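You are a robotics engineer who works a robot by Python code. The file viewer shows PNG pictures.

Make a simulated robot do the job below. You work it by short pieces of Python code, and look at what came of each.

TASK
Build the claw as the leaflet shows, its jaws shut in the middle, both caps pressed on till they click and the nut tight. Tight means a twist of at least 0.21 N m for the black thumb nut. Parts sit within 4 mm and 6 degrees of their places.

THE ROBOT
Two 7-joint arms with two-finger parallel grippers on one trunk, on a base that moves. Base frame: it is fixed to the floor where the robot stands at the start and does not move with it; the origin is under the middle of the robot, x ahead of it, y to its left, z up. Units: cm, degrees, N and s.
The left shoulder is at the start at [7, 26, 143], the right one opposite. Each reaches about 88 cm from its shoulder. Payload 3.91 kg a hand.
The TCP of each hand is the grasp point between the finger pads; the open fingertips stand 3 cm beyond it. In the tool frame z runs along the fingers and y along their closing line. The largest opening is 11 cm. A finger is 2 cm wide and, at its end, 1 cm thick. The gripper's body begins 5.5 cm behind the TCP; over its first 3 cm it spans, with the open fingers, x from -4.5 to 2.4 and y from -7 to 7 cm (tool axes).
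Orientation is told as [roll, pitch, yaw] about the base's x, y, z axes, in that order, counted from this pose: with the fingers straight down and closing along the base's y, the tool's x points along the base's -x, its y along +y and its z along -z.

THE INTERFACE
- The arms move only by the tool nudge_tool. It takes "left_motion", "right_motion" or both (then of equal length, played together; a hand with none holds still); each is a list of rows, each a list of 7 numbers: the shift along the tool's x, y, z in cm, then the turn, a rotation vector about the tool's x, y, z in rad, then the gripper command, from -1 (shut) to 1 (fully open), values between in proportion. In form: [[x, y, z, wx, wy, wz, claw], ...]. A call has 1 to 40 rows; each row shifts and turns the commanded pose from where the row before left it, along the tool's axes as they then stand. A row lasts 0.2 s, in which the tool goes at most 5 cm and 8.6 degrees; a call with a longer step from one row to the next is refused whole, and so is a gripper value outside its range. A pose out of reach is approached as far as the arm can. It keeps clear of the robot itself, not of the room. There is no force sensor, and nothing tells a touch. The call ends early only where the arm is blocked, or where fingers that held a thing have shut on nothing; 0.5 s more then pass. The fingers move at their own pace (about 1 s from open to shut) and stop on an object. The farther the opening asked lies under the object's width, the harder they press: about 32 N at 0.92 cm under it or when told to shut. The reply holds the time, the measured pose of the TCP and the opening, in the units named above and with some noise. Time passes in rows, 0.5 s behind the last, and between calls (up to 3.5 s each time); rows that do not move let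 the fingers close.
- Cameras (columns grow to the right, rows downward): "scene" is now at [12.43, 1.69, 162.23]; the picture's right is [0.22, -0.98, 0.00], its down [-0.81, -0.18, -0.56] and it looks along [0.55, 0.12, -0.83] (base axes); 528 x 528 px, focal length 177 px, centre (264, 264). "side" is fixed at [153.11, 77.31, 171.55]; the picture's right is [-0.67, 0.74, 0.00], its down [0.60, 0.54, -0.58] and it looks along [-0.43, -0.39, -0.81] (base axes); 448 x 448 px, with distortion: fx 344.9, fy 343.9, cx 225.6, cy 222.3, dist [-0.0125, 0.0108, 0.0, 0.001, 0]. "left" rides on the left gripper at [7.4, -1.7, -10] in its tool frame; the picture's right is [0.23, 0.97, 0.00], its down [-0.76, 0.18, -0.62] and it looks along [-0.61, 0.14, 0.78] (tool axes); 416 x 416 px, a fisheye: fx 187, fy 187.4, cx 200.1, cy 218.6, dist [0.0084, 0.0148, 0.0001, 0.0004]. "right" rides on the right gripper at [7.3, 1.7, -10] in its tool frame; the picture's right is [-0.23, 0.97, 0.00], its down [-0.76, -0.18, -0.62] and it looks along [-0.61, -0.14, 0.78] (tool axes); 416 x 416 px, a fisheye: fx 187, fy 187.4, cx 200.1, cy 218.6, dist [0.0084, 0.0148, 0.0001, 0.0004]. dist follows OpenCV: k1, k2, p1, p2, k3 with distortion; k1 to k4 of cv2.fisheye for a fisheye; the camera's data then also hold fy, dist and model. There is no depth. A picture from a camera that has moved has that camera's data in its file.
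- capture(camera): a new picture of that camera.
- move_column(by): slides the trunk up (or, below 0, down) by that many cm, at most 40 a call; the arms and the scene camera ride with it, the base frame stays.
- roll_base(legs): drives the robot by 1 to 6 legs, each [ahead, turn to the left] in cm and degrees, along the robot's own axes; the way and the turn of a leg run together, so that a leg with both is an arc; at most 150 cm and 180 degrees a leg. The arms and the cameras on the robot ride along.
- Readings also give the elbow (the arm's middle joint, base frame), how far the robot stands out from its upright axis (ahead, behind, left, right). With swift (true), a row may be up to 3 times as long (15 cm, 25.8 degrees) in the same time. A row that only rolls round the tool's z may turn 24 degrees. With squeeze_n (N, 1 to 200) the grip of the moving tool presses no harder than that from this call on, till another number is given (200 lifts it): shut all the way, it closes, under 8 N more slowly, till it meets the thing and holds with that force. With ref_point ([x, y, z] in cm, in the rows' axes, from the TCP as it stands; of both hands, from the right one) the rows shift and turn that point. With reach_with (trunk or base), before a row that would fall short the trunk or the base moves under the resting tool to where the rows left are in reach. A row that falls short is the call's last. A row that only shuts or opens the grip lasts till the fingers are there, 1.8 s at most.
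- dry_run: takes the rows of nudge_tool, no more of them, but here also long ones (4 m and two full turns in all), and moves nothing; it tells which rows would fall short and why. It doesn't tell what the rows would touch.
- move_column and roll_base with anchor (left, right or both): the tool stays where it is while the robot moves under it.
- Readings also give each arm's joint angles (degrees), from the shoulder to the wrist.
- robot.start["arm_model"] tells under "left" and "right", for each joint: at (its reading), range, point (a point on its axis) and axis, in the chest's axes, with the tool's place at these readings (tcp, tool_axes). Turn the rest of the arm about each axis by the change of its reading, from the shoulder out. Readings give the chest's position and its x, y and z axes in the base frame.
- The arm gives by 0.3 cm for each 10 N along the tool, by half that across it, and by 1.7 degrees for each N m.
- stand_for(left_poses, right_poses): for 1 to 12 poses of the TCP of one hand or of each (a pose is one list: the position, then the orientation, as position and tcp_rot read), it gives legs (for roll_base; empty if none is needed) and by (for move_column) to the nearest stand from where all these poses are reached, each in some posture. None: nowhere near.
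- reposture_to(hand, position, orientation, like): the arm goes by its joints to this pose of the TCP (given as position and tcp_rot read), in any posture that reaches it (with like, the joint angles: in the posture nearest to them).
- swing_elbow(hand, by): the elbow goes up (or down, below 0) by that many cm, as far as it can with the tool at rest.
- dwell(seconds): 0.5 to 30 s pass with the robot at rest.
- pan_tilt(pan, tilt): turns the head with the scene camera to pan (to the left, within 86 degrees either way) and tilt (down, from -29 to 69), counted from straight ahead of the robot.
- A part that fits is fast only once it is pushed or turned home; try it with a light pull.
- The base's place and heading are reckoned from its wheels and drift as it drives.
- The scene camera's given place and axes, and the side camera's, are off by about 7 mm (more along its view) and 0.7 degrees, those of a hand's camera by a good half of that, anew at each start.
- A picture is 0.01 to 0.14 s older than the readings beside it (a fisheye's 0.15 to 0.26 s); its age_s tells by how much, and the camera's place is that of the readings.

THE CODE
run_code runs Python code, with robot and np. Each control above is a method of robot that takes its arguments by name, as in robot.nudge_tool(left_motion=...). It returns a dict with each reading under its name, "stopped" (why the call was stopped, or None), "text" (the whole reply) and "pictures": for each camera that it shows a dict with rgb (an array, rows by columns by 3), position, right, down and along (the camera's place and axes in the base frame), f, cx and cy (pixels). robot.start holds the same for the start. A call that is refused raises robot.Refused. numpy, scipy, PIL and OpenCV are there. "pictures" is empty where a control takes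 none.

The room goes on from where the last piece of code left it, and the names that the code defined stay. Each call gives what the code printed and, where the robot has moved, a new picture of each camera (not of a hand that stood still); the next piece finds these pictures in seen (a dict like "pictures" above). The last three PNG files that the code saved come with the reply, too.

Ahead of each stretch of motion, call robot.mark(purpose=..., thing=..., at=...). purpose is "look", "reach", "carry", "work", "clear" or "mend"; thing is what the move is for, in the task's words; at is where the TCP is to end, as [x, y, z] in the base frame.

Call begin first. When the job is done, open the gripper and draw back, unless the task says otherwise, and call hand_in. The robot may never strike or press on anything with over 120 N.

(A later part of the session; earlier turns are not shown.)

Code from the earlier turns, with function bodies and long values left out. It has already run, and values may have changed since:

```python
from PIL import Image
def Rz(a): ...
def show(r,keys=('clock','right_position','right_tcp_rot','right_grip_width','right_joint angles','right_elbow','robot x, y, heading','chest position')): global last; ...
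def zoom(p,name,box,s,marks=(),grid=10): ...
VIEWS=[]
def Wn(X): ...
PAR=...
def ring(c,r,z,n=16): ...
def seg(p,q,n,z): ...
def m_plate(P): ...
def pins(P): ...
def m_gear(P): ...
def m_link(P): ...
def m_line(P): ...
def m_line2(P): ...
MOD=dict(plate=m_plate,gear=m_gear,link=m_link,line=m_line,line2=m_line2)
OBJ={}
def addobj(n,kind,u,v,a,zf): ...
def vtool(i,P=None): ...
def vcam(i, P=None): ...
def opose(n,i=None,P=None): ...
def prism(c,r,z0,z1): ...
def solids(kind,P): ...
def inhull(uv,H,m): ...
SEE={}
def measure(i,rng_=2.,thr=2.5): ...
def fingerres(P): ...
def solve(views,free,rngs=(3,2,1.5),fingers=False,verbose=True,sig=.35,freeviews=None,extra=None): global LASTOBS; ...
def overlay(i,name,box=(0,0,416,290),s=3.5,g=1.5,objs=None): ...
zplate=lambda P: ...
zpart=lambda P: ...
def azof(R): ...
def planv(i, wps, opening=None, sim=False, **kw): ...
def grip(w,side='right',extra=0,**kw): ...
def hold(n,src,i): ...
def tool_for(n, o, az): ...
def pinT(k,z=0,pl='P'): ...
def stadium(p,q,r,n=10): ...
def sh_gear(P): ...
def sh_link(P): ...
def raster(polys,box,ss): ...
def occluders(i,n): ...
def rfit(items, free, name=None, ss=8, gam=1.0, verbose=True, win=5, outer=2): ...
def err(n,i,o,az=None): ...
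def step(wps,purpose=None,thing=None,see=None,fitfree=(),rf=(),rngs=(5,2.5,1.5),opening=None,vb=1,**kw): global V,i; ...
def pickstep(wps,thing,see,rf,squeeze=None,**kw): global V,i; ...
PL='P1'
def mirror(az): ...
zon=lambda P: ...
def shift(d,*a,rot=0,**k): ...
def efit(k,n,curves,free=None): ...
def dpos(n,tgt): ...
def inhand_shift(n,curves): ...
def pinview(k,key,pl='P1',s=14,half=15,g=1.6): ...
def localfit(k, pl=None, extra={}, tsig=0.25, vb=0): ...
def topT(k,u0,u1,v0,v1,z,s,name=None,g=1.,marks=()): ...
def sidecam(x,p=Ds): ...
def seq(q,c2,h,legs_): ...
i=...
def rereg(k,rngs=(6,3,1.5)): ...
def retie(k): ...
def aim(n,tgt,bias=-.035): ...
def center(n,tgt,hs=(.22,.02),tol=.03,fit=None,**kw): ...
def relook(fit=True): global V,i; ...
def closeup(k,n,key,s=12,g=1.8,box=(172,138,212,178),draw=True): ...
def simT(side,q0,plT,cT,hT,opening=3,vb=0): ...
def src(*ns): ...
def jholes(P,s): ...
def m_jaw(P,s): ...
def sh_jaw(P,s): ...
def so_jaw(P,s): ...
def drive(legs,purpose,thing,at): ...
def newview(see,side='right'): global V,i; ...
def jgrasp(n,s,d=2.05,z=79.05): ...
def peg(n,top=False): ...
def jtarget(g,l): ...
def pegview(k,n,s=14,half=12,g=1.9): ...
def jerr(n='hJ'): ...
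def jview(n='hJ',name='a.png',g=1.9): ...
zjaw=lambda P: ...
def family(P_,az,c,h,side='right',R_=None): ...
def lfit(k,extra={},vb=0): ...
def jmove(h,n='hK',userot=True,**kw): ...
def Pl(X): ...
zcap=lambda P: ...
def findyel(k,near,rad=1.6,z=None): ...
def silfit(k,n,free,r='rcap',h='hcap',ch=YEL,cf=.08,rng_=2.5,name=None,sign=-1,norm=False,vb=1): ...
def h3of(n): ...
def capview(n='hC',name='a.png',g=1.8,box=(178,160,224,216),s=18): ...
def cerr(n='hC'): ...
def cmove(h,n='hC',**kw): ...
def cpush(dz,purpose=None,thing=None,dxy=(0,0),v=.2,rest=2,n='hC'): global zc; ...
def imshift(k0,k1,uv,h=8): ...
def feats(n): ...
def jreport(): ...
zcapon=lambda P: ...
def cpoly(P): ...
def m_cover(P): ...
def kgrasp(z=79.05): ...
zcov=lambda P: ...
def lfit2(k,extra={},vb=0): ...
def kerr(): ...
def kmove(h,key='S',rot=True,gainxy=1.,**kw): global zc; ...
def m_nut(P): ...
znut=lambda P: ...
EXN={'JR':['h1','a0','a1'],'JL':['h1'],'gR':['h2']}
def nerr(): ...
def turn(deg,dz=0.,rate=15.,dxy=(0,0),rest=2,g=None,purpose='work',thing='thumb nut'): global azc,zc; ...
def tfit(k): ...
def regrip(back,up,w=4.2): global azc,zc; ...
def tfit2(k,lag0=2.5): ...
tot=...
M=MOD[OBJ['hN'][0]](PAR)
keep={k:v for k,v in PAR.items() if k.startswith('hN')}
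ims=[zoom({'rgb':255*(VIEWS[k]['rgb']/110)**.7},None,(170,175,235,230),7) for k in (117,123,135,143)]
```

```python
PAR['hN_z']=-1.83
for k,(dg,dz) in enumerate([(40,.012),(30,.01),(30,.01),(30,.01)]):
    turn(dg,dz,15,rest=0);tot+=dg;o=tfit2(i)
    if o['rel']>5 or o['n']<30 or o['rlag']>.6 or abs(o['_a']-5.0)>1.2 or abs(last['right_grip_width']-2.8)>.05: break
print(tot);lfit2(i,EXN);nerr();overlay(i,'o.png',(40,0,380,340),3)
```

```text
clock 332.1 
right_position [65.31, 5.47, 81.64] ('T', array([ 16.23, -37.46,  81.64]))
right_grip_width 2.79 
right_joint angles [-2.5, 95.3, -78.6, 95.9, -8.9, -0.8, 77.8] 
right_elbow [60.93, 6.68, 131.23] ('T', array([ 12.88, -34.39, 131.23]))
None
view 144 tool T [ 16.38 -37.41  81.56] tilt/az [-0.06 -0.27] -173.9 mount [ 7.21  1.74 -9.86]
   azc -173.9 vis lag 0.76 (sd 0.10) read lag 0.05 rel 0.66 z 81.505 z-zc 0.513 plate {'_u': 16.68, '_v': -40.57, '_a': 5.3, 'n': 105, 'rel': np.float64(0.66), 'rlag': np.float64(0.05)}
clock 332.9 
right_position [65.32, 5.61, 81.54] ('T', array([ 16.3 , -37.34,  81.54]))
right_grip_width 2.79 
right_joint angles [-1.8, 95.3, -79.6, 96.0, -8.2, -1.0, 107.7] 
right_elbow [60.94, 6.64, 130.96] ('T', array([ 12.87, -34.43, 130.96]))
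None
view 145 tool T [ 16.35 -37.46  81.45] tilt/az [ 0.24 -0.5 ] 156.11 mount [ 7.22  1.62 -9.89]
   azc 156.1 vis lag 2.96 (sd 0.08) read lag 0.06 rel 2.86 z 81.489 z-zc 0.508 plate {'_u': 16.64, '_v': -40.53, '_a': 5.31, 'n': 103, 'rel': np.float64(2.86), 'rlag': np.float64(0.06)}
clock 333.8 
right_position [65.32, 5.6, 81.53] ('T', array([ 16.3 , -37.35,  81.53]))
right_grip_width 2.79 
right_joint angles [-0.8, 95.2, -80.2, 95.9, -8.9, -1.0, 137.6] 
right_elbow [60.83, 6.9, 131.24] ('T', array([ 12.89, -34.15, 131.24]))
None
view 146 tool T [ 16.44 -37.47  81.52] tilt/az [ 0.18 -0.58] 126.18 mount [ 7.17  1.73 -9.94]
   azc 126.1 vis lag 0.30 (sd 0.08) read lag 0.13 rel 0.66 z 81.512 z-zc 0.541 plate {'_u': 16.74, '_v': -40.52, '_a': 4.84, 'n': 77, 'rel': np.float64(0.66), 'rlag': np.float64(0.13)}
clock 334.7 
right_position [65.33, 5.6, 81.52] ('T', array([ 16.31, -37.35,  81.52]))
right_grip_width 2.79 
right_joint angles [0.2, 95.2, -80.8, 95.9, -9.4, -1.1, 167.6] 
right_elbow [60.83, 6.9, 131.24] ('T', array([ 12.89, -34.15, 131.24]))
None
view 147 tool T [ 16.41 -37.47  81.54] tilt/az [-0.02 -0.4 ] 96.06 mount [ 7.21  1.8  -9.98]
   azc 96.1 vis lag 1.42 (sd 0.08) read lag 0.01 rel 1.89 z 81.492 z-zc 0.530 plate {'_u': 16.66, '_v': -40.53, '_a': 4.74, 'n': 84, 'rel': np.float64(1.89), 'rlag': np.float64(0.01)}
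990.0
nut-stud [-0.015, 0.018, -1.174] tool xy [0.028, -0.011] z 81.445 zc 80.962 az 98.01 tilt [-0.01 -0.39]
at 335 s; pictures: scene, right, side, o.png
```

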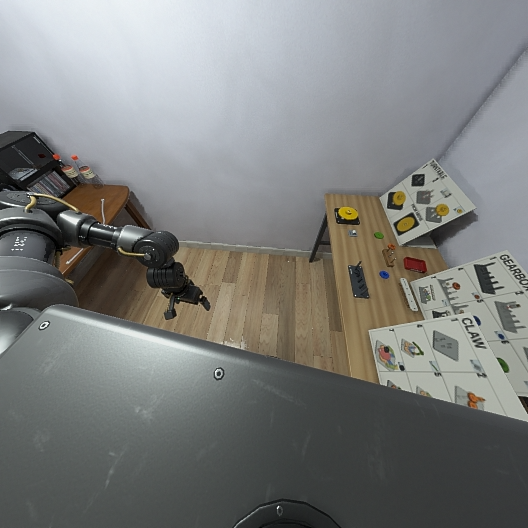

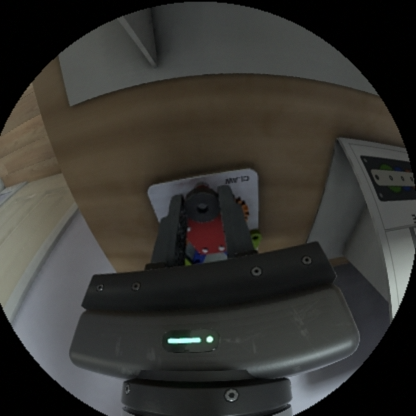

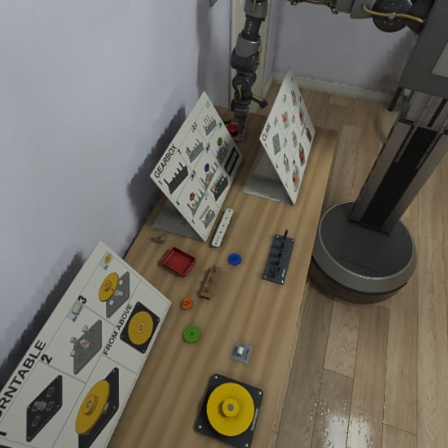

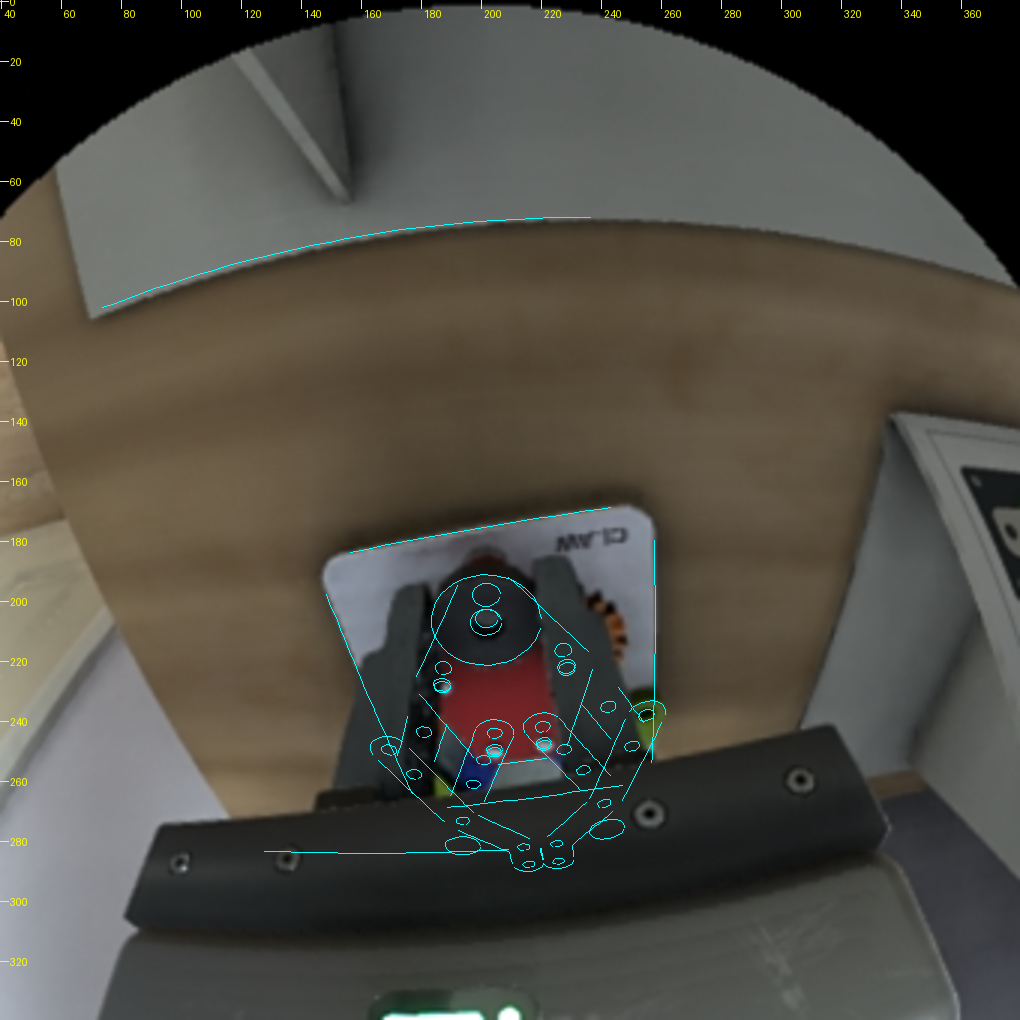

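```python
def ntop(k):
    keep={a:v for a,v in PAR.items() if a.startswith('hN')}
    lfit2(k,EXN);p,Rt=vtool(k);st=pinT('S',PAR['hs'],PL);sv=SEE[k];SEE[k]={'hN':None}
    solve([k],['hN_u','hN_v','hN_z'],rngs=(2.5,1.5),freeviews=[],verbose=0,extra=lambda P:(opose('hN',k,P)[0]-st)[:2]/.002);SEE[k]=sv
    o,R=opose('hN',k);print(k,'az %.0f tcp %.3f hN_z %.3f top %.3f'%(azof(Rt),p[2],PAR['hN_z'],o[2]));PAR.update(keep)
regrip(330,.62);o=tfit(i);ntop(i);iref=i
if abs(last['right_grip_width']-2.8)<.05:
  for k,(dg,dz) in enumerate([(32,.62)]+[(24,.01)]*5):
    turn(dg,dz,8.1 if k==0 else 12,rest=0);tot+=dg;o=tfit2(i)
    if o['rel']>4.8 or o['n']<30 or o['rlag']>.6 or abs(o['_a']-5.0)>1.2 or abs(last['right_grip_width']-2.8)>.05: break
print(tot);ntop(i);nerr();overlay(i,'o.png',(40,0,380,340),3)
```

```text
clock 340.1 
right_position [65.35, 5.6, 81.49] ('T', array([ 16.33, -37.36,  81.49]))
right_grip_width 2.79 
right_joint angles [-11.9, 95.5, -70.6, 96.0, -7.2, -0.7, -161.4] 
right_elbow [61.53, 6.87, 131.15] ('T', array([ 13.5 , -34.49, 131.15]))
None
view 148 tool T [ 16.31 -37.51  81.45] tilt/az [ 0.16 -0.27] 65.97 mount [ 7.21  1.75 -9.91]
tool [16.314, -37.388, 81.425] az 66.17 azc 66.05 lag 0.12 (sd 0.09) z-zc -0.157 plate {'_u': 16.552, '_v': -40.451, '_a': 4.703}
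148 az 67 tcp 81.447 hN_z -1.715 top 79.732
clock 341.3 
right_position [65.44, 5.45, 81.59] ('T', array([ 16.34, -37.54,  81.59]))
right_grip_width 2.79 
right_joint angles [-10.7, 95.2, -71.5, 95.6, -7.7, -0.6, -129.6] 
right_elbow [61.33, 7.04, 131.29] ('T', array([ 13.4 , -34.25, 131.29]))
None
view 149 tool T [ 16.38 -37.3   81.59] tilt/az [-0.04 -0.33] 34.06 mount [ 7.51  1.52 -9.96]
   azc 34.1 vis lag 4.06 (sd 0.11) read lag 0.01 rel 4.62 z 81.360 z-zc 0.398 plate {'_u': 16.63, '_v': -40.43, '_a': 4.64, 'n': 109, 'rel': np.float64(4.62), 'rlag': np.float64(0.01)}
clock 342.3 
right_position [65.41, 5.47, 81.58] ('T', array([ 16.32, -37.5 ,  81.58]))
right_grip_width 2.8 
right_joint angles [-10.1, 95.2, -72.2, 95.7, -7.5, -0.7, -105.3] 
right_elbow [61.33, 7.04, 131.29] ('T', array([ 13.4 , -34.25, 131.29]))
None
view 150 tool T [ 16.38 -37.34  81.54] tilt/az [ 0.14 -0.38] 9.71 mount [ 7.42  1.55 -9.93]
   azc 10.1 vis lag 0.15 (sd 0.14) read lag -0.34 rel 0.90 z 81.454 z-zc 0.502 plate {'_u': 16.6, '_v': -40.59, '_a': 4.46, 'n': 104, 'rel': np.float64(0.9), 'rlag': np.float64(-0.34)}
clock 343.2 
right_position [65.41, 5.49, 81.57] ('T', array([ 16.33, -37.49,  81.57]))
right_grip_width 2.79 
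right_joint angles [-9.4, 95.1, -72.8, 95.6, -7.7, -0.6, -81.7] 
right_elbow [61.49, 7.18, 130.97] ('T', array([ 13.61, -34.2 , 130.97]))
None
view 151 tool T [ 16.43 -37.3   81.43] tilt/az [ 0.03 -0.34] -13.88 mount [ 7.37  1.5  -9.83]
   azc -13.9 vis lag 2.03 (sd 0.18) read lag 0.07 rel 2.06 z 81.408 z-zc 0.466 plate {'_u': 16.69, '_v': -40.54, '_a': 5.17, 'n': 116, 'rel': np.float64(2.06), 'rlag': np.float64(0.07)}
clock 344.0 
right_position [65.29, 5.6, 81.59] ('T', array([ 16.27, -37.33,  81.59]))
right_grip_width 2.79 
right_joint angles [-8.6, 95.1, -73.4, 95.6, -7.9, -0.7, -57.6] 
right_elbow [61.35, 7.3, 131.12] ('T', array([ 13.54, -34.03, 131.12]))
None
view 152 tool T [ 16.41 -37.24  81.49] tilt/az [-0.02 -0.26] -38.23 mount [ 7.4   1.57 -9.85]
   azc -37.9 vis lag 1.22 (sd 0.14) read lag -0.28 rel 2.16 z 81.412 z-zc 0.480 plate {'_u': 16.63, '_v': -40.54, '_a': 4.26, 'n': 120, 'rel': np.float64(2.16), 'rlag': np.float64(-0.28)}
clock 344.7 
right_position [65.3, 5.62, 81.58] ('T', array([ 16.29, -37.32,  81.58]))
right_grip_width 2.79 
right_joint angles [-7.9, 95.0, -73.9, 95.5, -8.3, -0.7, -33.6] 
right_elbow [61.35, 7.3, 131.12] ('T', array([ 13.54, -34.03, 131.12]))
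None
view 153 tool T [ 16.47 -37.31  81.45] tilt/az [-0.12 -0.23] -62.12 mount [ 7.42  1.55 -9.82]
   azc -61.9 vis lag 1.87 (sd 1.16) read lag -0.17 rel 2.89 z 81.410 z-zc 0.488 plate {'_u': 16.69, '_v': -40.58, '_a': 4.18, 'n': 115, 'rel': np.float64(2.89), 'rlag': np.float64(-0.17)}
clock 345.6 
right_position [65.31, 5.63, 81.56] ('T', array([ 16.3 , -37.32,  81.56]))
right_grip_width 2.79 
right_joint angles [-7.3, 95.0, -74.6, 95.6, -7.8, -0.7, -10.0] 
right_elbow [61.1, 6.69, 131.02] ('T', array([ 13.04, -34.46, 131.02]))
None
view 154 tool T [ 16.42 -37.36  81.32] tilt/az [ 0.   -0.27] -85.86 mount [ 7.42  1.58 -9.71]
   azc -85.9 vis lag 1.20 (sd 0.24) read lag 0.09 rel 1.94 z 81.383 z-zc 0.471 plate {'_u': 16.65, '_v': -40.53, '_a': 4.46, 'n': 112, 'rel': np.float64(1.94), 'rlag': np.float64(0.09)}
1142.0
154 az -84 tcp 81.442 hN_z -1.667 top 79.775
nut-stud [0.02, 0.028, -1.177] tool xy [-0.032, -0.023] z 81.442 zc 80.912 az -83.84 tilt [ 0.01 -0.3 ]
at 346 s; pictures: scene, right, side, o.png
```

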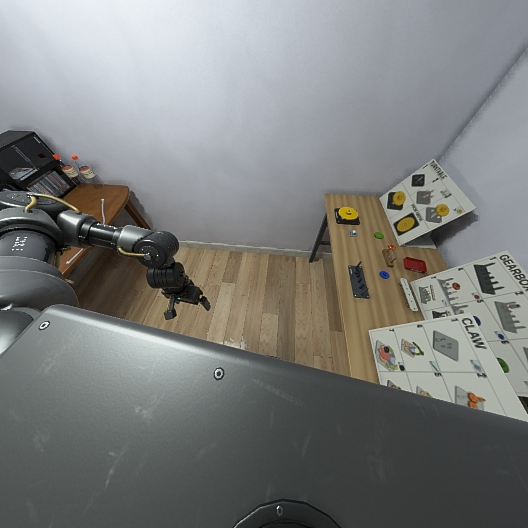

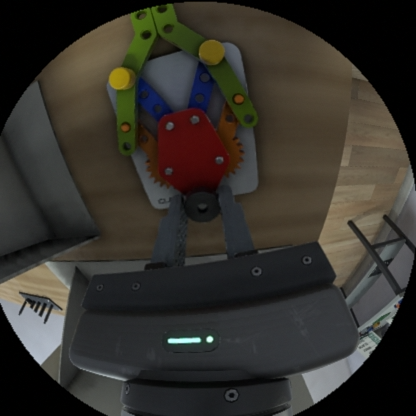

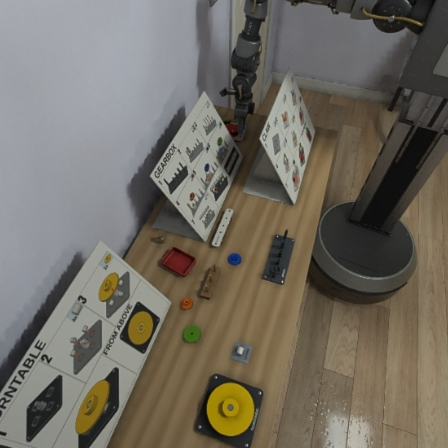

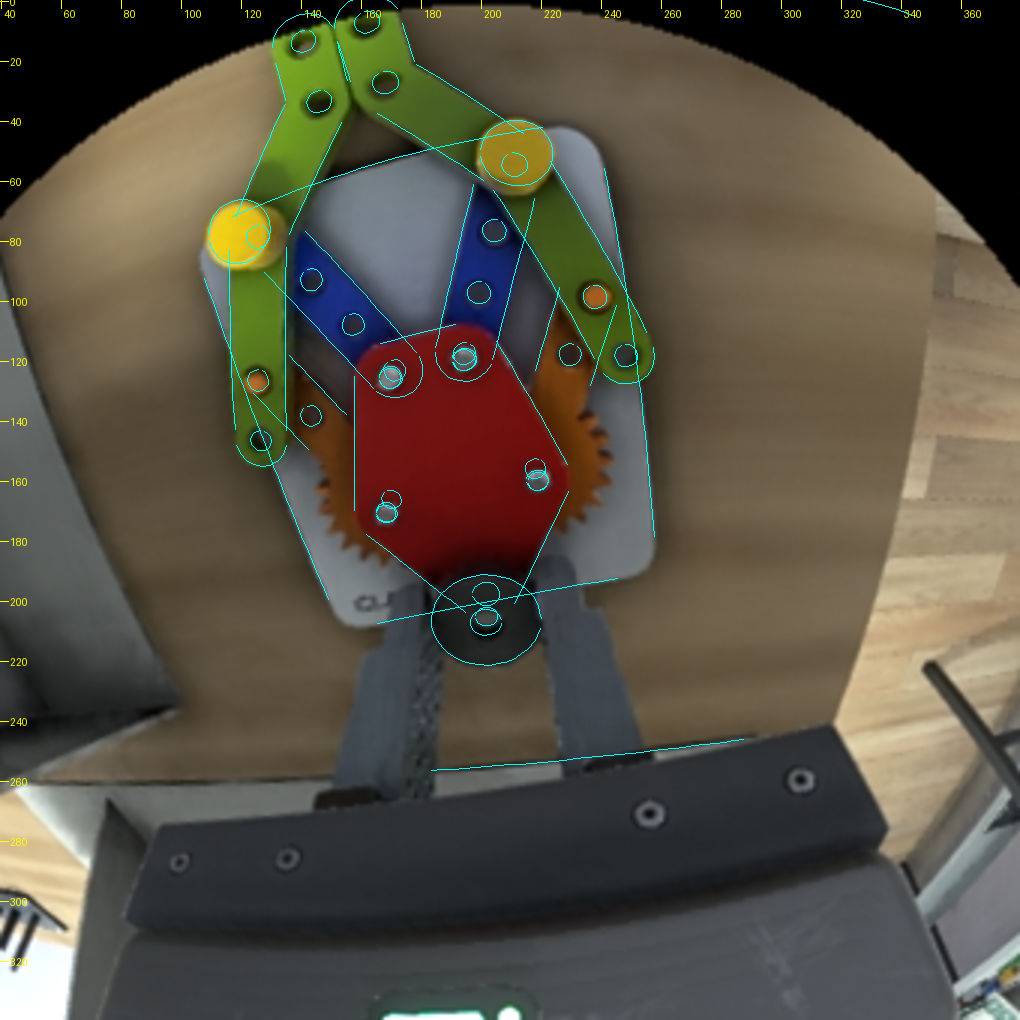

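```python
for k,(dg,dz) in enumerate([(178/6,.012)]*6):
    turn(dg,dz,15,rest=0);tot+=dg;o=tfit2(i)
    if o['rel']>5.3 or o['n']<30 or o['rlag']>.6 or abs(o['_a']-4.6)>1.2 or abs(last['right_grip_width']-2.8)>.05: break
print(tot);ntop(i);nerr();overlay(i,'o.png',(40,0,380,340),3)
```

```text
clock 346.3 
right_position [65.34, 5.64, 81.55] ('T', array([ 16.33, -37.32,  81.55]))
right_grip_width 2.79 
right_joint angles [-6.4, 95.0, -75.2, 95.5, -8.3, -0.7, 19.8] 
right_elbow [61.1, 6.69, 131.02] ('T', array([ 13.04, -34.46, 131.02]))
None
view 155 tool T [ 16.53 -37.25  81.43] tilt/az [-0.05 -0.26] -115.7 mount [ 7.18  1.56 -9.85]
   azc -115.6 vis lag 3.07 (sd 0.28) read lag -0.08 rel 3.34 z 81.361 z-zc 0.461 plate {'_u': 16.76, '_v': -40.52, '_a': 4.93, 'n': 117, 'rel': np.float64(3.34), 'rlag': np.float64(-0.08)}
clock 347.1 
right_position [65.46, 5.54, 81.32] ('T', array([ 16.4 , -37.46,  81.32]))
right_grip_width 2.79 
right_joint angles [-5.5, 94.9, -75.9, 95.4, -8.5, -0.6, 49.2] 
right_elbow [61.36, 7.2, 131.08] ('T', array([ 13.5 , -34.12, 131.08]))
None
view 156 tool T [ 16.42 -37.33  81.43] tilt/az [-0.06 -0.07] -145.25 mount [  7.22   1.78 -10.09]
   azc -145.3 vis lag 4.20 (sd 0.16) read lag 0.03 rel 4.64 z 81.379 z-zc 0.491 plate {'_u': 16.66, '_v': -40.62, '_a': 4.76, 'n': 111, 'rel': np.float64(4.64), 'rlag': np.float64(0.03)}
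clock 348.0 
right_position [65.48, 5.52, 81.31] ('T', array([ 16.4 , -37.49,  81.31]))
right_grip_width 2.8 
right_joint angles [-4.7, 94.9, -76.7, 95.5, -8.4, -0.9, 78.8] 
right_elbow [61.25, 6.85, 130.91] ('T', array([ 13.24, -34.38, 130.91]))
None
view 157 tool T [ 16.47 -37.45  81.29] tilt/az [ 0.08 -0.32] -174.89 mount [ 7.28  1.73 -9.94]
   azc -174.9 vis lag 2.04 (sd 0.10) read lag 0.06 rel 2.45 z 81.330 z-zc 0.454 plate {'_u': 16.71, '_v': -40.56, '_a': 4.79, 'n': 104, 'rel': np.float64(2.45), 'rlag': np.float64(0.06)}
clock 348.9 
right_position [65.49, 5.5, 81.3] ('T', array([ 16.4 , -37.51,  81.3 ]))
right_grip_width 2.8 
right_joint angles [-4.0, 94.9, -77.4, 95.7, -8.3, -1.3, 108.5] 
right_elbow [61.25, 6.85, 130.91] ('T', array([ 13.24, -34.38, 130.91]))
None
view 158 tool T [ 16.46 -37.39  81.38] tilt/az [ 0.25 -0.63] 155.43 mount [  7.33   1.86 -10.04]
   azc 155.4 vis lag 0.45 (sd 0.08) read lag 0.05 rel 1.20 z 81.298 z-zc 0.434 plate {'_u': 16.69, '_v': -40.51, '_a': 4.45, 'n': 103, 'rel': np.float64(1.2), 'rlag': np.float64(0.05)}
clock 349.7 
right_position [65.37, 5.49, 81.33] ('T', array([ 16.29, -37.47,  81.33]))
right_grip_width 2.79 
right_joint angles [-3.0, 94.8, -77.9, 95.7, -9.1, -1.5, 137.9] 
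right_elbow [60.98, 6.79, 131.16] ('T', array([ 12.97, -34.31, 131.16]))
None
view 159 tool T [ 16.47 -37.45  81.3 ] tilt/az [-0.11 -0.76] 126.01 mount [ 7.25  1.85 -9.94]
   azc 125.7 vis lag 4.28 (sd 0.07) read lag 0.30 rel 5.02 z 81.304 z-zc 0.453 plate {'_u': 16.7, '_v': -40.48, '_a': 4.46, 'n': 66, 'rel': np.float64(5.02), 'rlag': np.float64(0.3)}
clock 350.6 
right_position [65.35, 5.51, 81.42] ('T', array([ 16.28, -37.44,  81.42]))
right_grip_width 2.8 
right_joint angles [-2.3, 94.8, -78.6, 95.6, -9.1, -1.3, 167.4] 
right_elbow [60.98, 6.79, 131.16] ('T', array([ 12.97, -34.31, 131.16]))
None
view 160 tool T [ 16.44 -37.48  81.38] tilt/az [-0.11 -0.76] 96.4 mount [ 7.27  1.89 -9.93]
   azc 96.1 vis lag 2.15 (sd 0.08) read lag 0.35 rel 3.73 z 81.327 z-zc 0.487 plate {'_u': 16.6, '_v': -40.53, '_a': 3.62, 'n': 81, 'rel': np.float64(3.73), 'rlag': np.float64(0.35)}
1320.0000000000005
160 az 100 tcp 81.289 hN_z -1.666 top 79.624
nut-stud [-0.004, -0.025, -1.329] tool xy [-0.007, -0.004] z 81.289 zc 80.840 az 99.95 tilt [-0.07 -0.75]
at 351 s; pictures: scene, right, side, o.png
```

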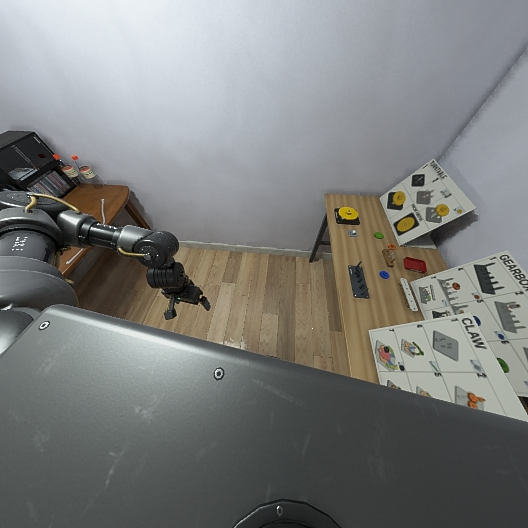

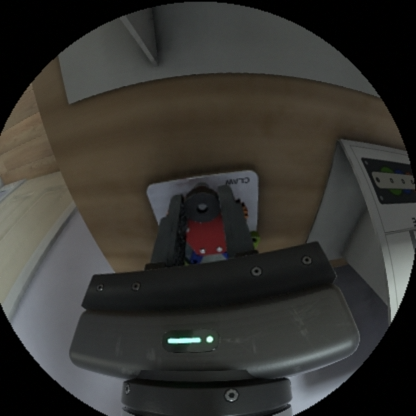

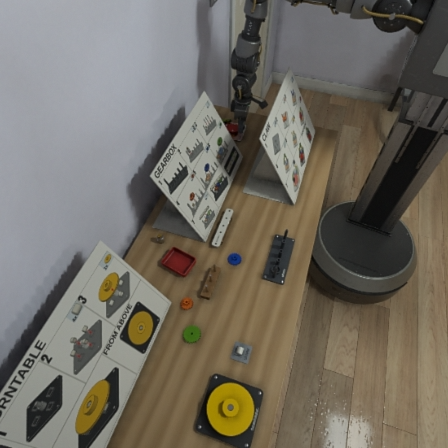

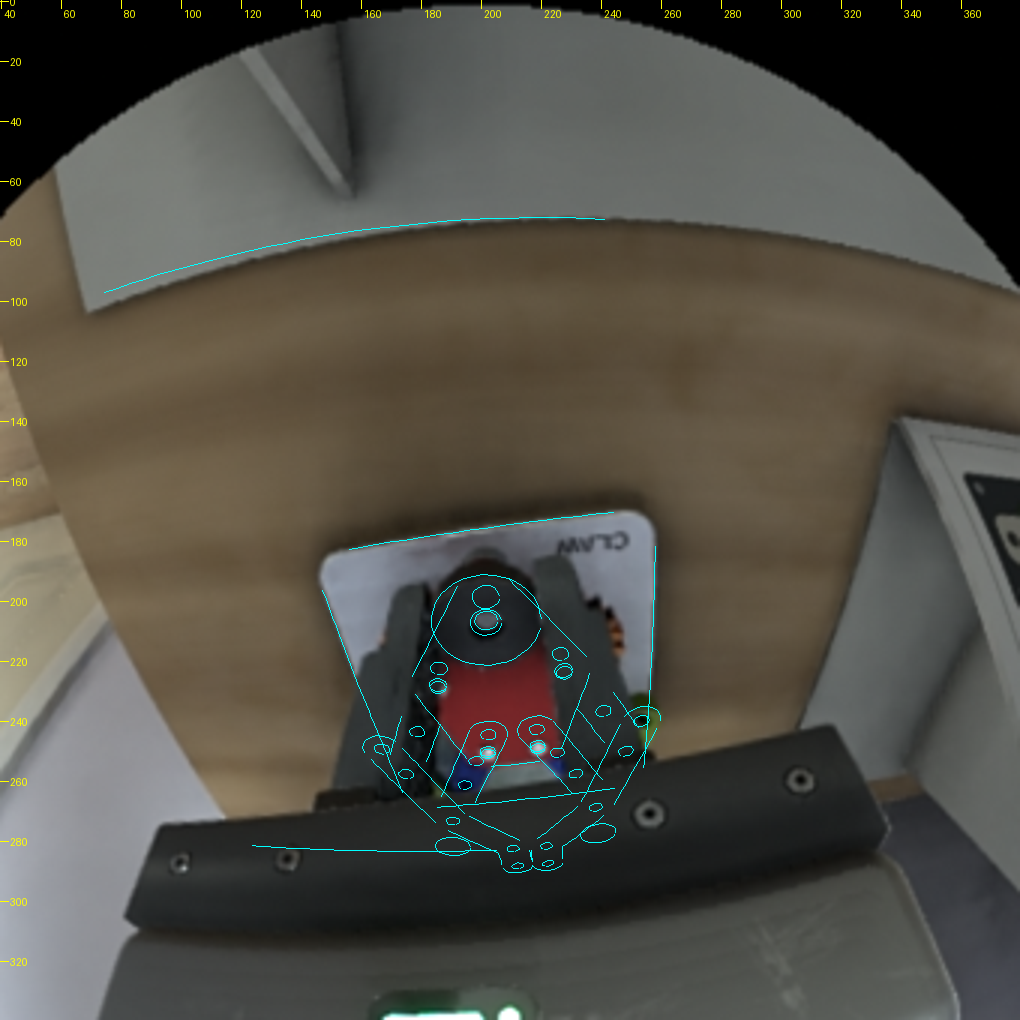

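```python
def setplate(o):
    # move the whole assembly's model with the plate
    a0=PAR[PL+'_a'];p0=np.array([PAR[PL+'_u'],PAR[PL+'_v'],0]);p1=np.array([o['_u'],o['_v'],0]);da=o['_a']-a0
    for n in ('P1','gL','gR','lL','lR','JL','JR','CL','CR','KV'):
        q=p1+Rz(da)@(np.array([PAR[n+'_u'],PAR[n+'_v'],0])-p0);PAR[n+'_u'],PAR[n+'_v']=q[:2];PAR[n+'_a']=PAR.get(n+'_a',0)+da
setplate(o)
regrip(210,.75);o=tfit2(i,0);ntop(i);iref=i
overlay(i,'o.png',(40,0,380,340),3)
```

```text
clock 354.5 
right_position [65.31, 5.68, 81.46] ('T', array([ 16.33, -37.27,  81.46]))
right_grip_width 2.79 
right_joint angles [-12.9, 95.4, -69.7, 96.0, -7.3, -0.8, -41.3] 
right_elbow [61.4, 7.18, 131.46] ('T', array([ 13.53, -34.16, 131.46]))
None
view 161 tool T [ 16.4  -37.43  81.38] tilt/az [ 0.01 -0.23] -54.01 mount [ 7.49  1.72 -9.9 ]
   azc -53.9 vis lag -0.14 (sd 0.46) read lag -0.06 rel 1.49 z 81.401 z-zc -0.189 plate {'_u': 16.58, '_v': -40.64, '_a': 3.58, 'n': 116, 'rel': np.float64(1.49), 'rlag': np.float64(-0.06)}
161 az -54 tcp 81.459 hN_z -1.751 top 79.709
at 355 s; pictures: scene, right, side, o.png
```

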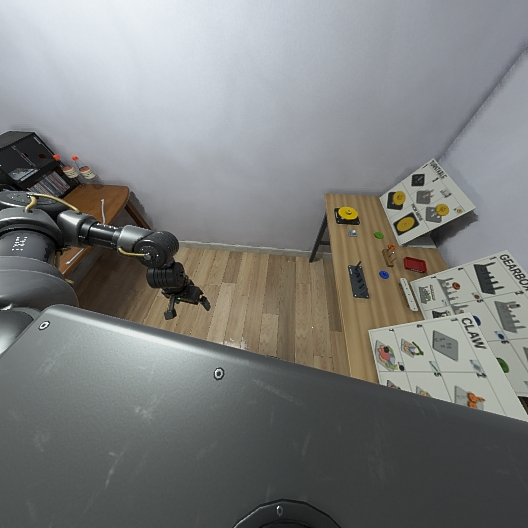

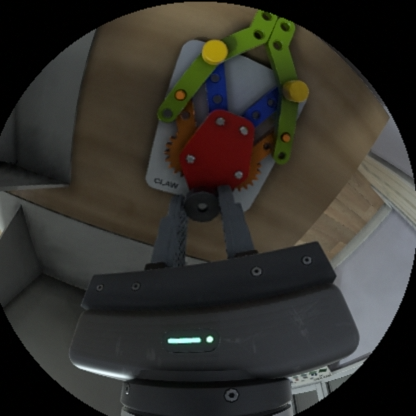

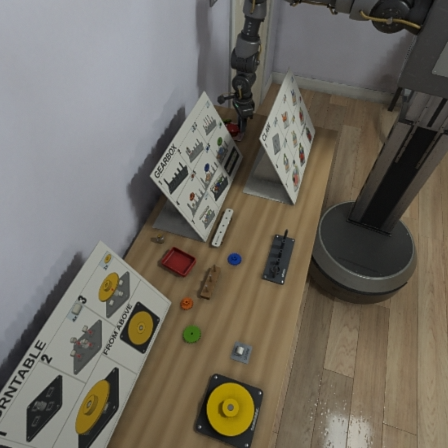

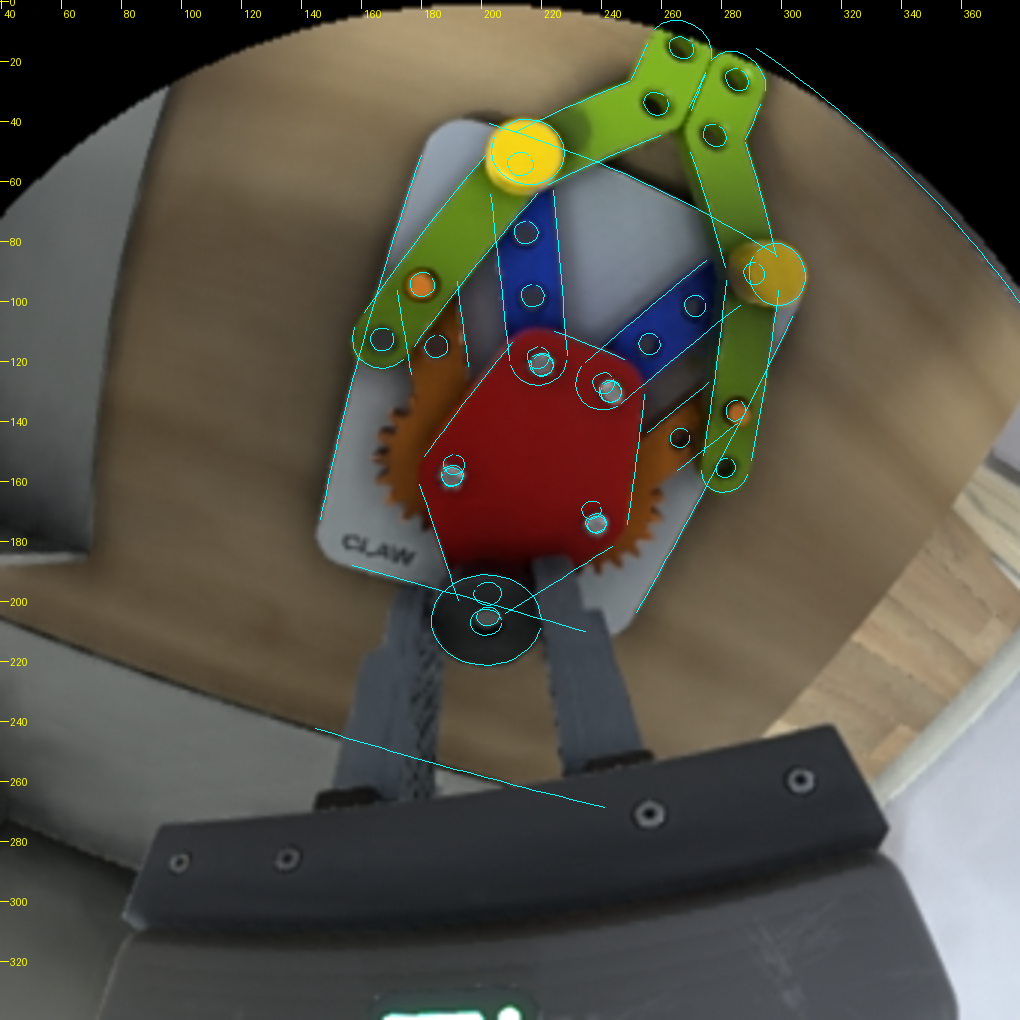

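```python
PAR['hN_z']=-1.83
for k,(dg,dz) in enumerate([(12,.85)]+[(15,.005)]*4):
    turn(dg,dz,3.1 if k==0 else 5,rest=4);tot+=dg;o=tfit2(i,.3)
    if o['n']<30 or o['rlag']>.75 or abs(o['_a']-3.6)>1.5 or abs(last['right_grip_width']-2.8)>.04: break
print(tot);setplate(o);ntop(i);nerr();overlay(i,'o.png',(40,0,380,340),3)
```

```text
clock 356.2 
right_position [65.33, 5.71, 81.45] ('T', array([ 16.36, -37.25,  81.45]))
right_grip_width 2.79 
right_joint angles [-12.3, 95.1, -69.8, 95.4, -8.0, -0.7, -29.7] 
right_elbow [61.49, 7.26, 131.39] ('T', array([ 13.64, -34.13, 131.39]))
None
view 162 tool T [ 16.29 -37.16  81.37] tilt/az [-0.22 -0.33] -65.66 mount [ 7.25  1.69 -9.88]
   azc -65.9 vis lag -0.29 (sd 1.07) read lag 0.29 rel 1.77 z 81.369 z-zc 0.629 plate {'_u': 16.47, '_v': -40.63, '_a': 3.14, 'n': 113, 'rel': np.float64(1.77), 'rlag': np.float64(0.29)}
clock 357.7 
right_position [65.34, 5.72, 81.43] ('T', array([ 16.37, -37.25,  81.43]))
right_grip_width 2.79 
right_joint angles [-11.9, 95.0, -70.3, 95.4, -7.9, -0.7, -14.7] 
right_elbow [61.64, 6.84, 131.11] ('T', array([ 13.59, -34.57, 131.11]))
None
view 163 tool T [ 16.39 -37.26  81.3 ] tilt/az [-0.15 -0.39] -80.73 mount [ 7.32  1.71 -9.85]
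   azc -80.9 vis lag -0.57 (sd 0.57) read lag 0.22 rel 1.72 z 81.375 z-zc 0.640 plate {'_u': 16.52, '_v': -40.65, '_a': 2.91, 'n': 113, 'rel': np.float64(1.72), 'rlag': np.float64(0.22)}
clock 359.2 
right_position [65.36, 5.73, 81.43] ('T', array([ 16.39, -37.25,  81.43]))
right_grip_width 2.79 
right_joint angles [-11.4, 95.0, -70.6, 95.5, -8.0, -0.8, 0.4] 
right_elbow [61.17, 7.2, 131.14] ('T', array([ 13.33, -34.03, 131.14]))
None
view 164 tool T [ 16.4  -37.34  81.32] tilt/az [-0.17 -0.4 ] -95.86 mount [ 7.45  1.69 -9.84]
   azc -95.9 vis lag 0.24 (sd 0.23) read lag 0.09 rel 1.56 z 81.346 z-zc 0.617 plate {'_u': 16.59, '_v': -40.58, '_a': 3.88, 'n': 115, 'rel': np.float64(1.56), 'rlag': np.float64(0.09)}
clock 360.7 
right_position [65.31, 5.46, 81.42] ('T', array([ 16.23, -37.47,  81.42]))
right_grip_width 2.79 
right_joint angles [-11.0, 95.0, -71.2, 95.5, -7.6, -0.8, 15.2] 
right_elbow [61.17, 7.2, 131.14] ('T', array([ 13.33, -34.03, 131.14]))
None
view 165 tool T [ 16.51 -37.37  81.44] tilt/az [ 0.13 -0.37] -110.82 mount [ 7.15  1.51 -9.98]
   azc -110.9 vis lag 0.45 (sd 0.28) read lag 0.13 rel 1.66 z 81.315 z-zc 0.590 plate {'_u': 16.7, '_v': -40.55, '_a': 3.99, 'n': 118, 'rel': np.float64(1.66), 'rlag': np.float64(0.13)}
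clock 362.2 
right_position [65.32, 5.46, 81.42] ('T', array([ 16.24, -37.47,  81.42]))
right_grip_width 2.79 
right_joint angles [-10.6, 95.0, -71.8, 95.3, -7.2, -0.6, 29.9] 
right_elbow [61.17, 7.2, 131.14] ('T', array([ 13.33, -34.03, 131.14]))
None
view 166 tool T [ 16.43 -37.44  81.34] tilt/az [ 0.24 -0.27] -125.43 mount [ 7.18  1.58 -9.89]
   azc -125.9 vis lag 0.49 (sd 0.23) read lag 0.52 rel 1.84 z 81.328 z-zc 0.608 plate {'_u': 16.61, '_v': -40.62, '_a': 3.85, 'n': 115, 'rel': np.float64(1.84), 'rlag': np.float64(0.52)}
1392.0000000000005
166 az -125 tcp 81.346 hN_z -1.718 top 79.628
nut-stud [0.05, 0.005, -1.273] tool xy [-0.036, -0.03] z 81.346 zc 80.720 az -125.37 tilt [ 0.24 -0.3 ]
at 362 s; pictures: scene, right, side, o.png
```

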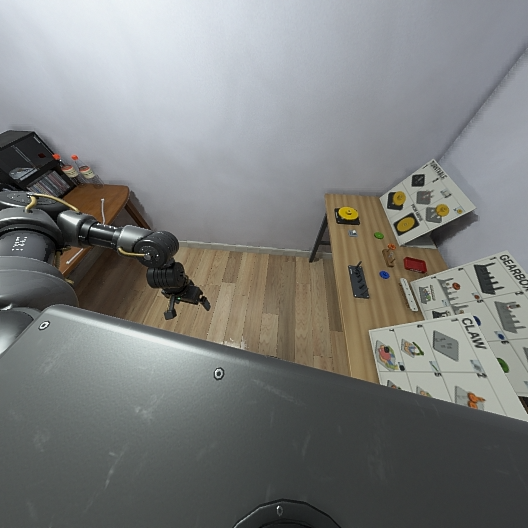

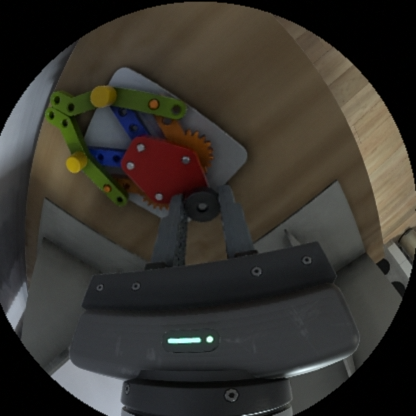

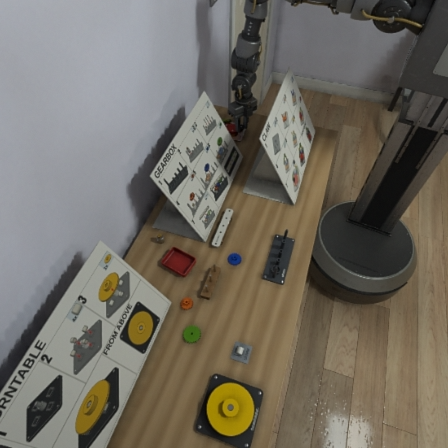

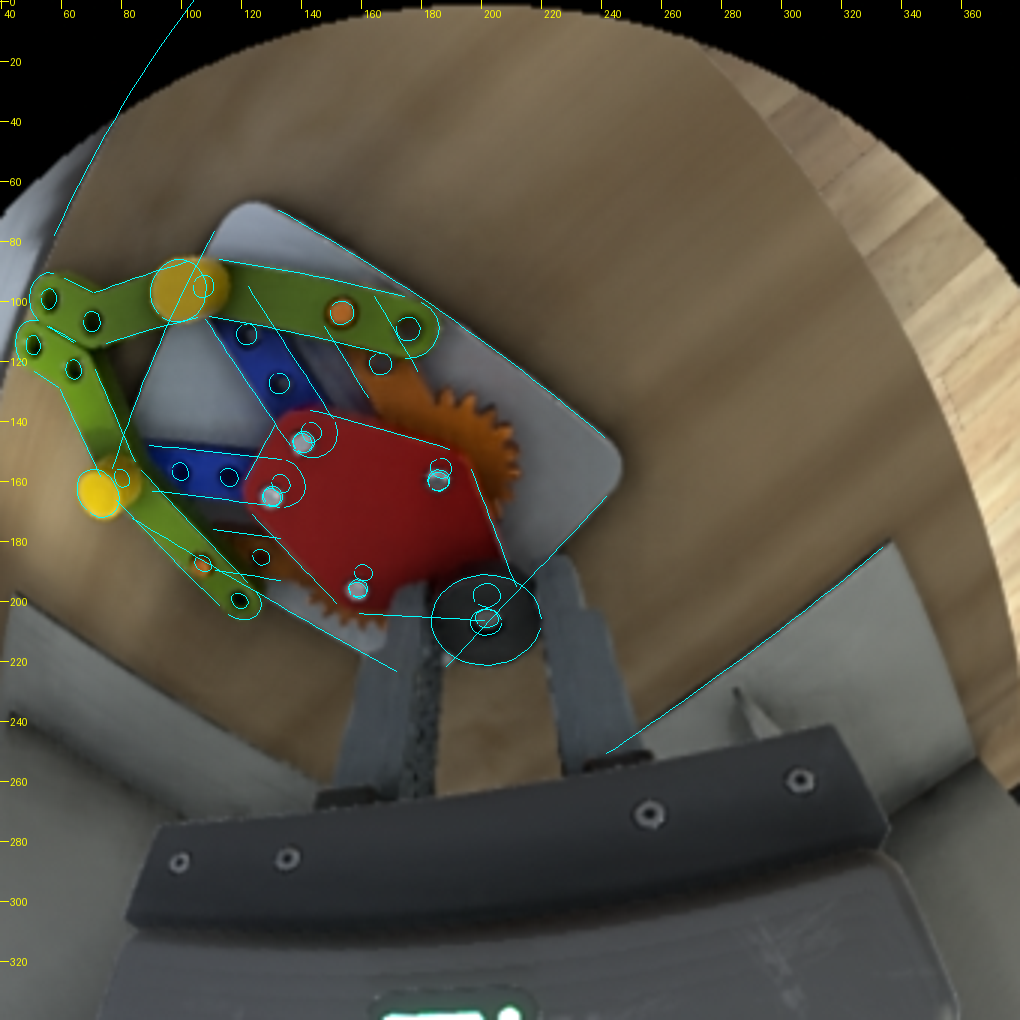

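```python
for k,(dg,dz) in enumerate([(12,.005)]*5):
    turn(dg,dz,4,rest=4);tot+=dg;o=tfit2(i,.3)
    if o['n']<30 or o['rlag']>.8 or o['rel']>2.5 or abs(o['_a']-3.8)>1.2 or abs(last['right_grip_width']-2.8)>.04: break
print(tot);setplate(o);ntop(i);nerr();overlay(i,'o.png',(40,0,380,340),3)
```

```text
clock 363.7 
right_position [65.33, 5.46, 81.42] ('T', array([ 16.24, -37.48,  81.42]))
right_grip_width 2.79 
right_joint angles [-10.2, 95.0, -72.1, 95.5, -7.2, -0.9, 42.2] 
right_elbow [61.35, 7.33, 130.93] ('T', array([ 13.55, -34.  , 130.93]))
None
view 167 tool T [ 16.41 -37.38  81.29] tilt/az [ 0.46 -0.49] -137.83 mount [ 7.17  1.69 -9.82]
   azc -137.9 vis lag 0.28 (sd 0.17) read lag 0.12 rel 1.49 z 81.323 z-zc 0.609 plate {'_u': 16.6, '_v': -40.62, '_a': 3.99, 'n': 116, 'rel': np.float64(1.49), 'rlag': np.float64(0.12)}
clock 365.2 
right_position [65.35, 5.47, 81.41] ('T', array([ 16.27, -37.48,  81.41]))
right_grip_width 2.79 
right_joint angles [-9.9, 95.0, -72.5, 95.7, -7.1, -1.3, 53.8] 
right_elbow [61.17, 7.12, 131.18] ('T', array([ 13.29, -34.11, 131.18]))
None
view 168 tool T [ 16.44 -37.27  81.42] tilt/az [ 0.36 -0.59] -149.45 mount [ 7.09  1.79 -9.98]
   azc -149.9 vis lag 0.82 (sd 0.13) read lag 0.50 rel 2.07 z 81.335 z-zc 0.626 plate {'_u': 16.63, '_v': -40.63, '_a': 3.95, 'n': 101, 'rel': np.float64(2.07), 'rlag': np.float64(0.5)}
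clock 366.7 
right_position [65.36, 5.68, 81.37] ('T', array([ 16.37, -37.29,  81.37]))
right_grip_width 2.79 
right_joint angles [-9.5, 95.0, -72.7, 95.9, -7.3, -1.7, 65.9] 
right_elbow [61.17, 7.12, 131.18] ('T', array([ 13.29, -34.11, 131.18]))
None
view 169 tool T [ 16.47 -37.4   81.37] tilt/az [ 0.35 -0.88] -161.48 mount [ 7.27  1.58 -9.96]
   azc -161.9 vis lag 0.67 (sd 0.12) read lag 0.47 rel 1.95 z 81.339 z-zc 0.635 plate {'_u': 16.66, '_v': -40.65, '_a': 3.93, 'n': 100, 'rel': np.float64(1.95), 'rlag': np.float64(0.47)}
clock 368.2 
right_position [65.38, 5.66, 81.37] ('T', array([ 16.38, -37.32,  81.37]))
right_grip_width 2.8 
right_joint angles [-9.2, 95.0, -73.2, 95.7, -7.1, -1.4, 77.9] 
right_elbow [61.49, 7.14, 130.71] ('T', array([ 13.59, -34.23, 130.71]))
None
view 170 tool T [ 16.6  -37.3   81.35] tilt/az [ 0.5  -0.87] -173.56 mount [ 7.14  1.72 -9.93]
   azc -173.9 vis lag 0.79 (sd 0.10) read lag 0.39 rel 1.99 z 81.294 z-zc 0.595 plate {'_u': 16.76, '_v': -40.57, '_a': 4.0, 'n': 101, 'rel': np.float64(1.99), 'rlag': np.float64(0.39)}
clock 369.7 
right_position [65.4, 5.66, 81.38] ('T', array([ 16.4 , -37.33,  81.38]))
right_grip_width 2.78 
right_joint angles [-8.6, 95.0, -73.2, 95.7, -8.0, -1.6, 90.2] 
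right_elbow [61.49, 7.14, 130.71] ('T', array([ 13.59, -34.23, 130.71]))
None
view 171 tool T [ 16.58 -37.34  81.31] tilt/az [ 0.1  -0.84] 174.08 mount [ 7.17  1.71 -9.88]
   azc 174.1 vis lag 0.24 (sd 0.09) read lag 0.03 rel 1.65 z 81.275 z-zc 0.581 plate {'_u': 16.71, '_v': -40.56, '_a': 3.79, 'n': 106, 'rel': np.float64(1.65), 'rlag': np.float64(0.03)}
1452.0000000000005
171 az 175 tcp 81.297 hN_z -1.732 top 79.566
nut-stud [0.051, -0.052, -1.321] tool xy [-0.052, -0.028] z 81.297 zc 80.695 az 174.64 tilt [ 0.11 -0.84]
at 370 s; pictures: scene, right, side, o.png
```

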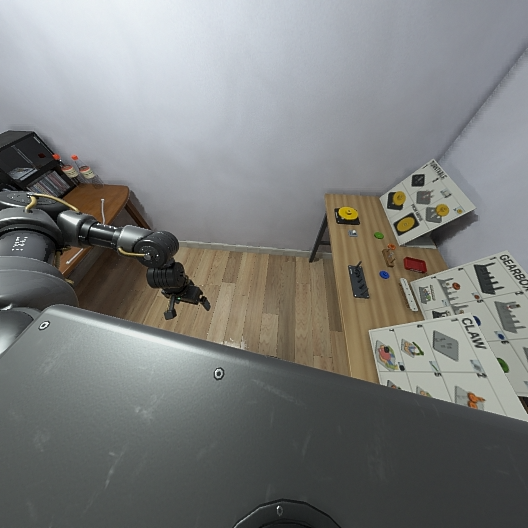

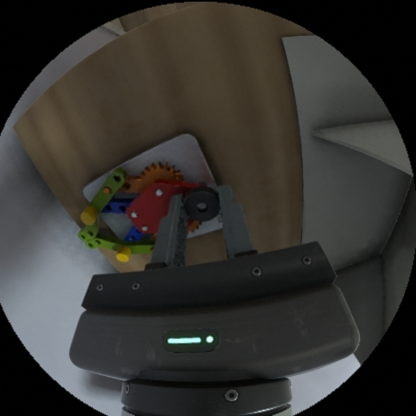

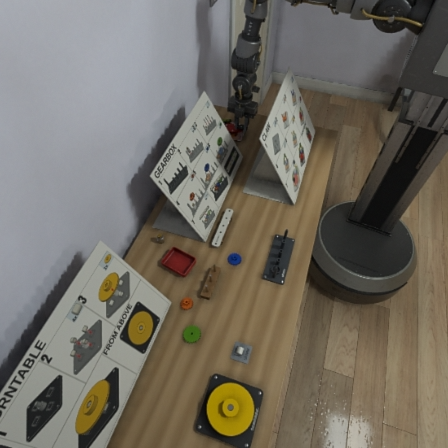

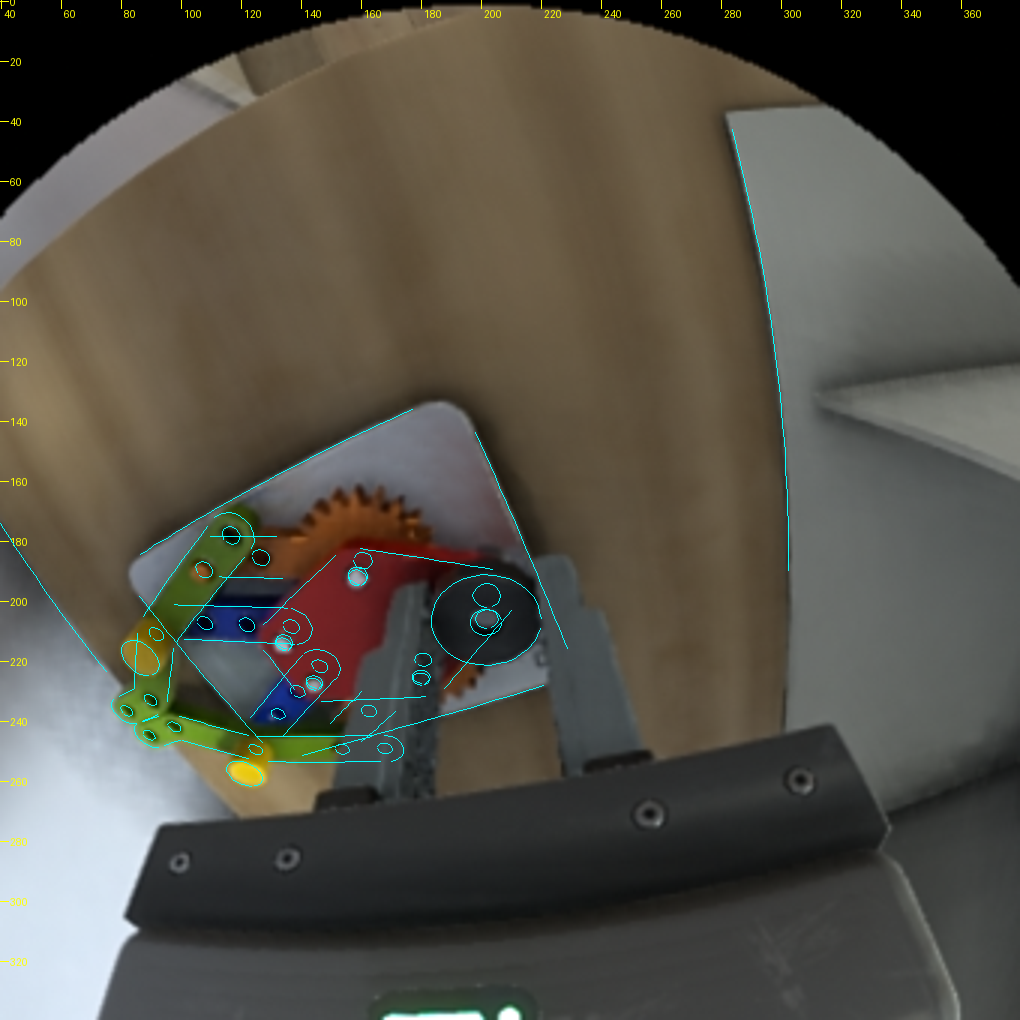

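```python
ks=(161,163,165,167,168,169,170,171,160)
ims=[]
for k in ks:
    a=VIEWS[k]['rgb'];m=np.median(a[198:204,190:212])
    ims.append(zoom({'rgb':a*110/m},None,(170,175,235,230),7))
Image.fromarray(np.vstack([np.hstack(ims[:3]),np.hstack(ims[3:6]),np.hstack(ims[6:])])).save('o.png')
for k in range(161,172): ntop(k)
print({k:round(v,3) for k,v in PAR.items() if not(k[0]=='v' and k[1].isdigit()) and (k.startswith('KV') or '_' not in k)})
```

```text
161 az -54 tcp 81.459 hN_z -1.751 top 79.709
162 az -66 tcp 81.441 hN_z -1.730 top 79.711
163 az -81 tcp 81.420 hN_z -1.725 top 79.695
164 az -96 tcp 81.396 hN_z -1.736 top 79.660
165 az -111 tcp 81.368 hN_z -1.730 top 79.638
166 az -125 tcp 81.346 hN_z -1.718 top 79.628
167 az -138 tcp 81.328 hN_z -1.720 top 79.608
168 az -149 tcp 81.351 hN_z -1.724 top 79.627
169 az -161 tcp 81.355 hN_z -1.709 top 79.647
170 az -173 tcp 81.322 hN_z -1.741 top 79.582
171 az 175 tcp 81.297 hN_z -1.732 top 79.566
{'zT': 75.764, 'tp': 0.777, 'W': 10.655, 'yf': 4.41, 'yb': -8.873, 'rc': 0.9, 'a': 2.017, 'b': 0.899, 'c': 3.418, 'd': 3.082, 'hp': 1.813, 'rp': 0.258, 'hs': 2.848, 'rs': 0.308, 'tg': 0.8, 'wa': 0.727, 'La': 4.774, 'Lh': 3.223, 'rh': 0.282, 'wl': 0.726, 'rt': 2.183, 'rr': 1.753, 'hgp': 1.07, 'hlp': 1.45, 'fs': 0.0, 'dcx': 0.0, 'dcy': 0.0, 'dk': 0.0, 'fh': 0.992, 'fo': 0.073, 'mright0': 0.986, 'mright1': 0.111, 'mright2': -0.434, 'mright3': -0.149, 'mright4': -0.009, 'mright5': 0.35, 'tw0': 0.173, 'tw1': 0.136, 'tw2': 0.067, 'bl': 0.723, 'dzg': 0.047, 'j1': 1.61, 'j3': 3.58, 'j4': 3.46, 'jb': 21.4, 'j5': 1.62, 'jc': 17.9, 'wj': 0.715, 'dzj': 0.0, 'rcap': 0.715, 'hcap': 1.267, 'wc': 0.871, 'rhs': 0.395, 'tk': 0.8, 'dzk': 0.05, 'KV_u': np.float64(16.708), 'KV_v': np.float64(-40.557), 'KV_a': 3.788, 'rn': 1.45, 'hn': 1.4, 'rnh': 0.422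, 'gw': 6.78, 'gl': 17.0, 'gz': 0.62}
at 370 s; pictures: o.png
```

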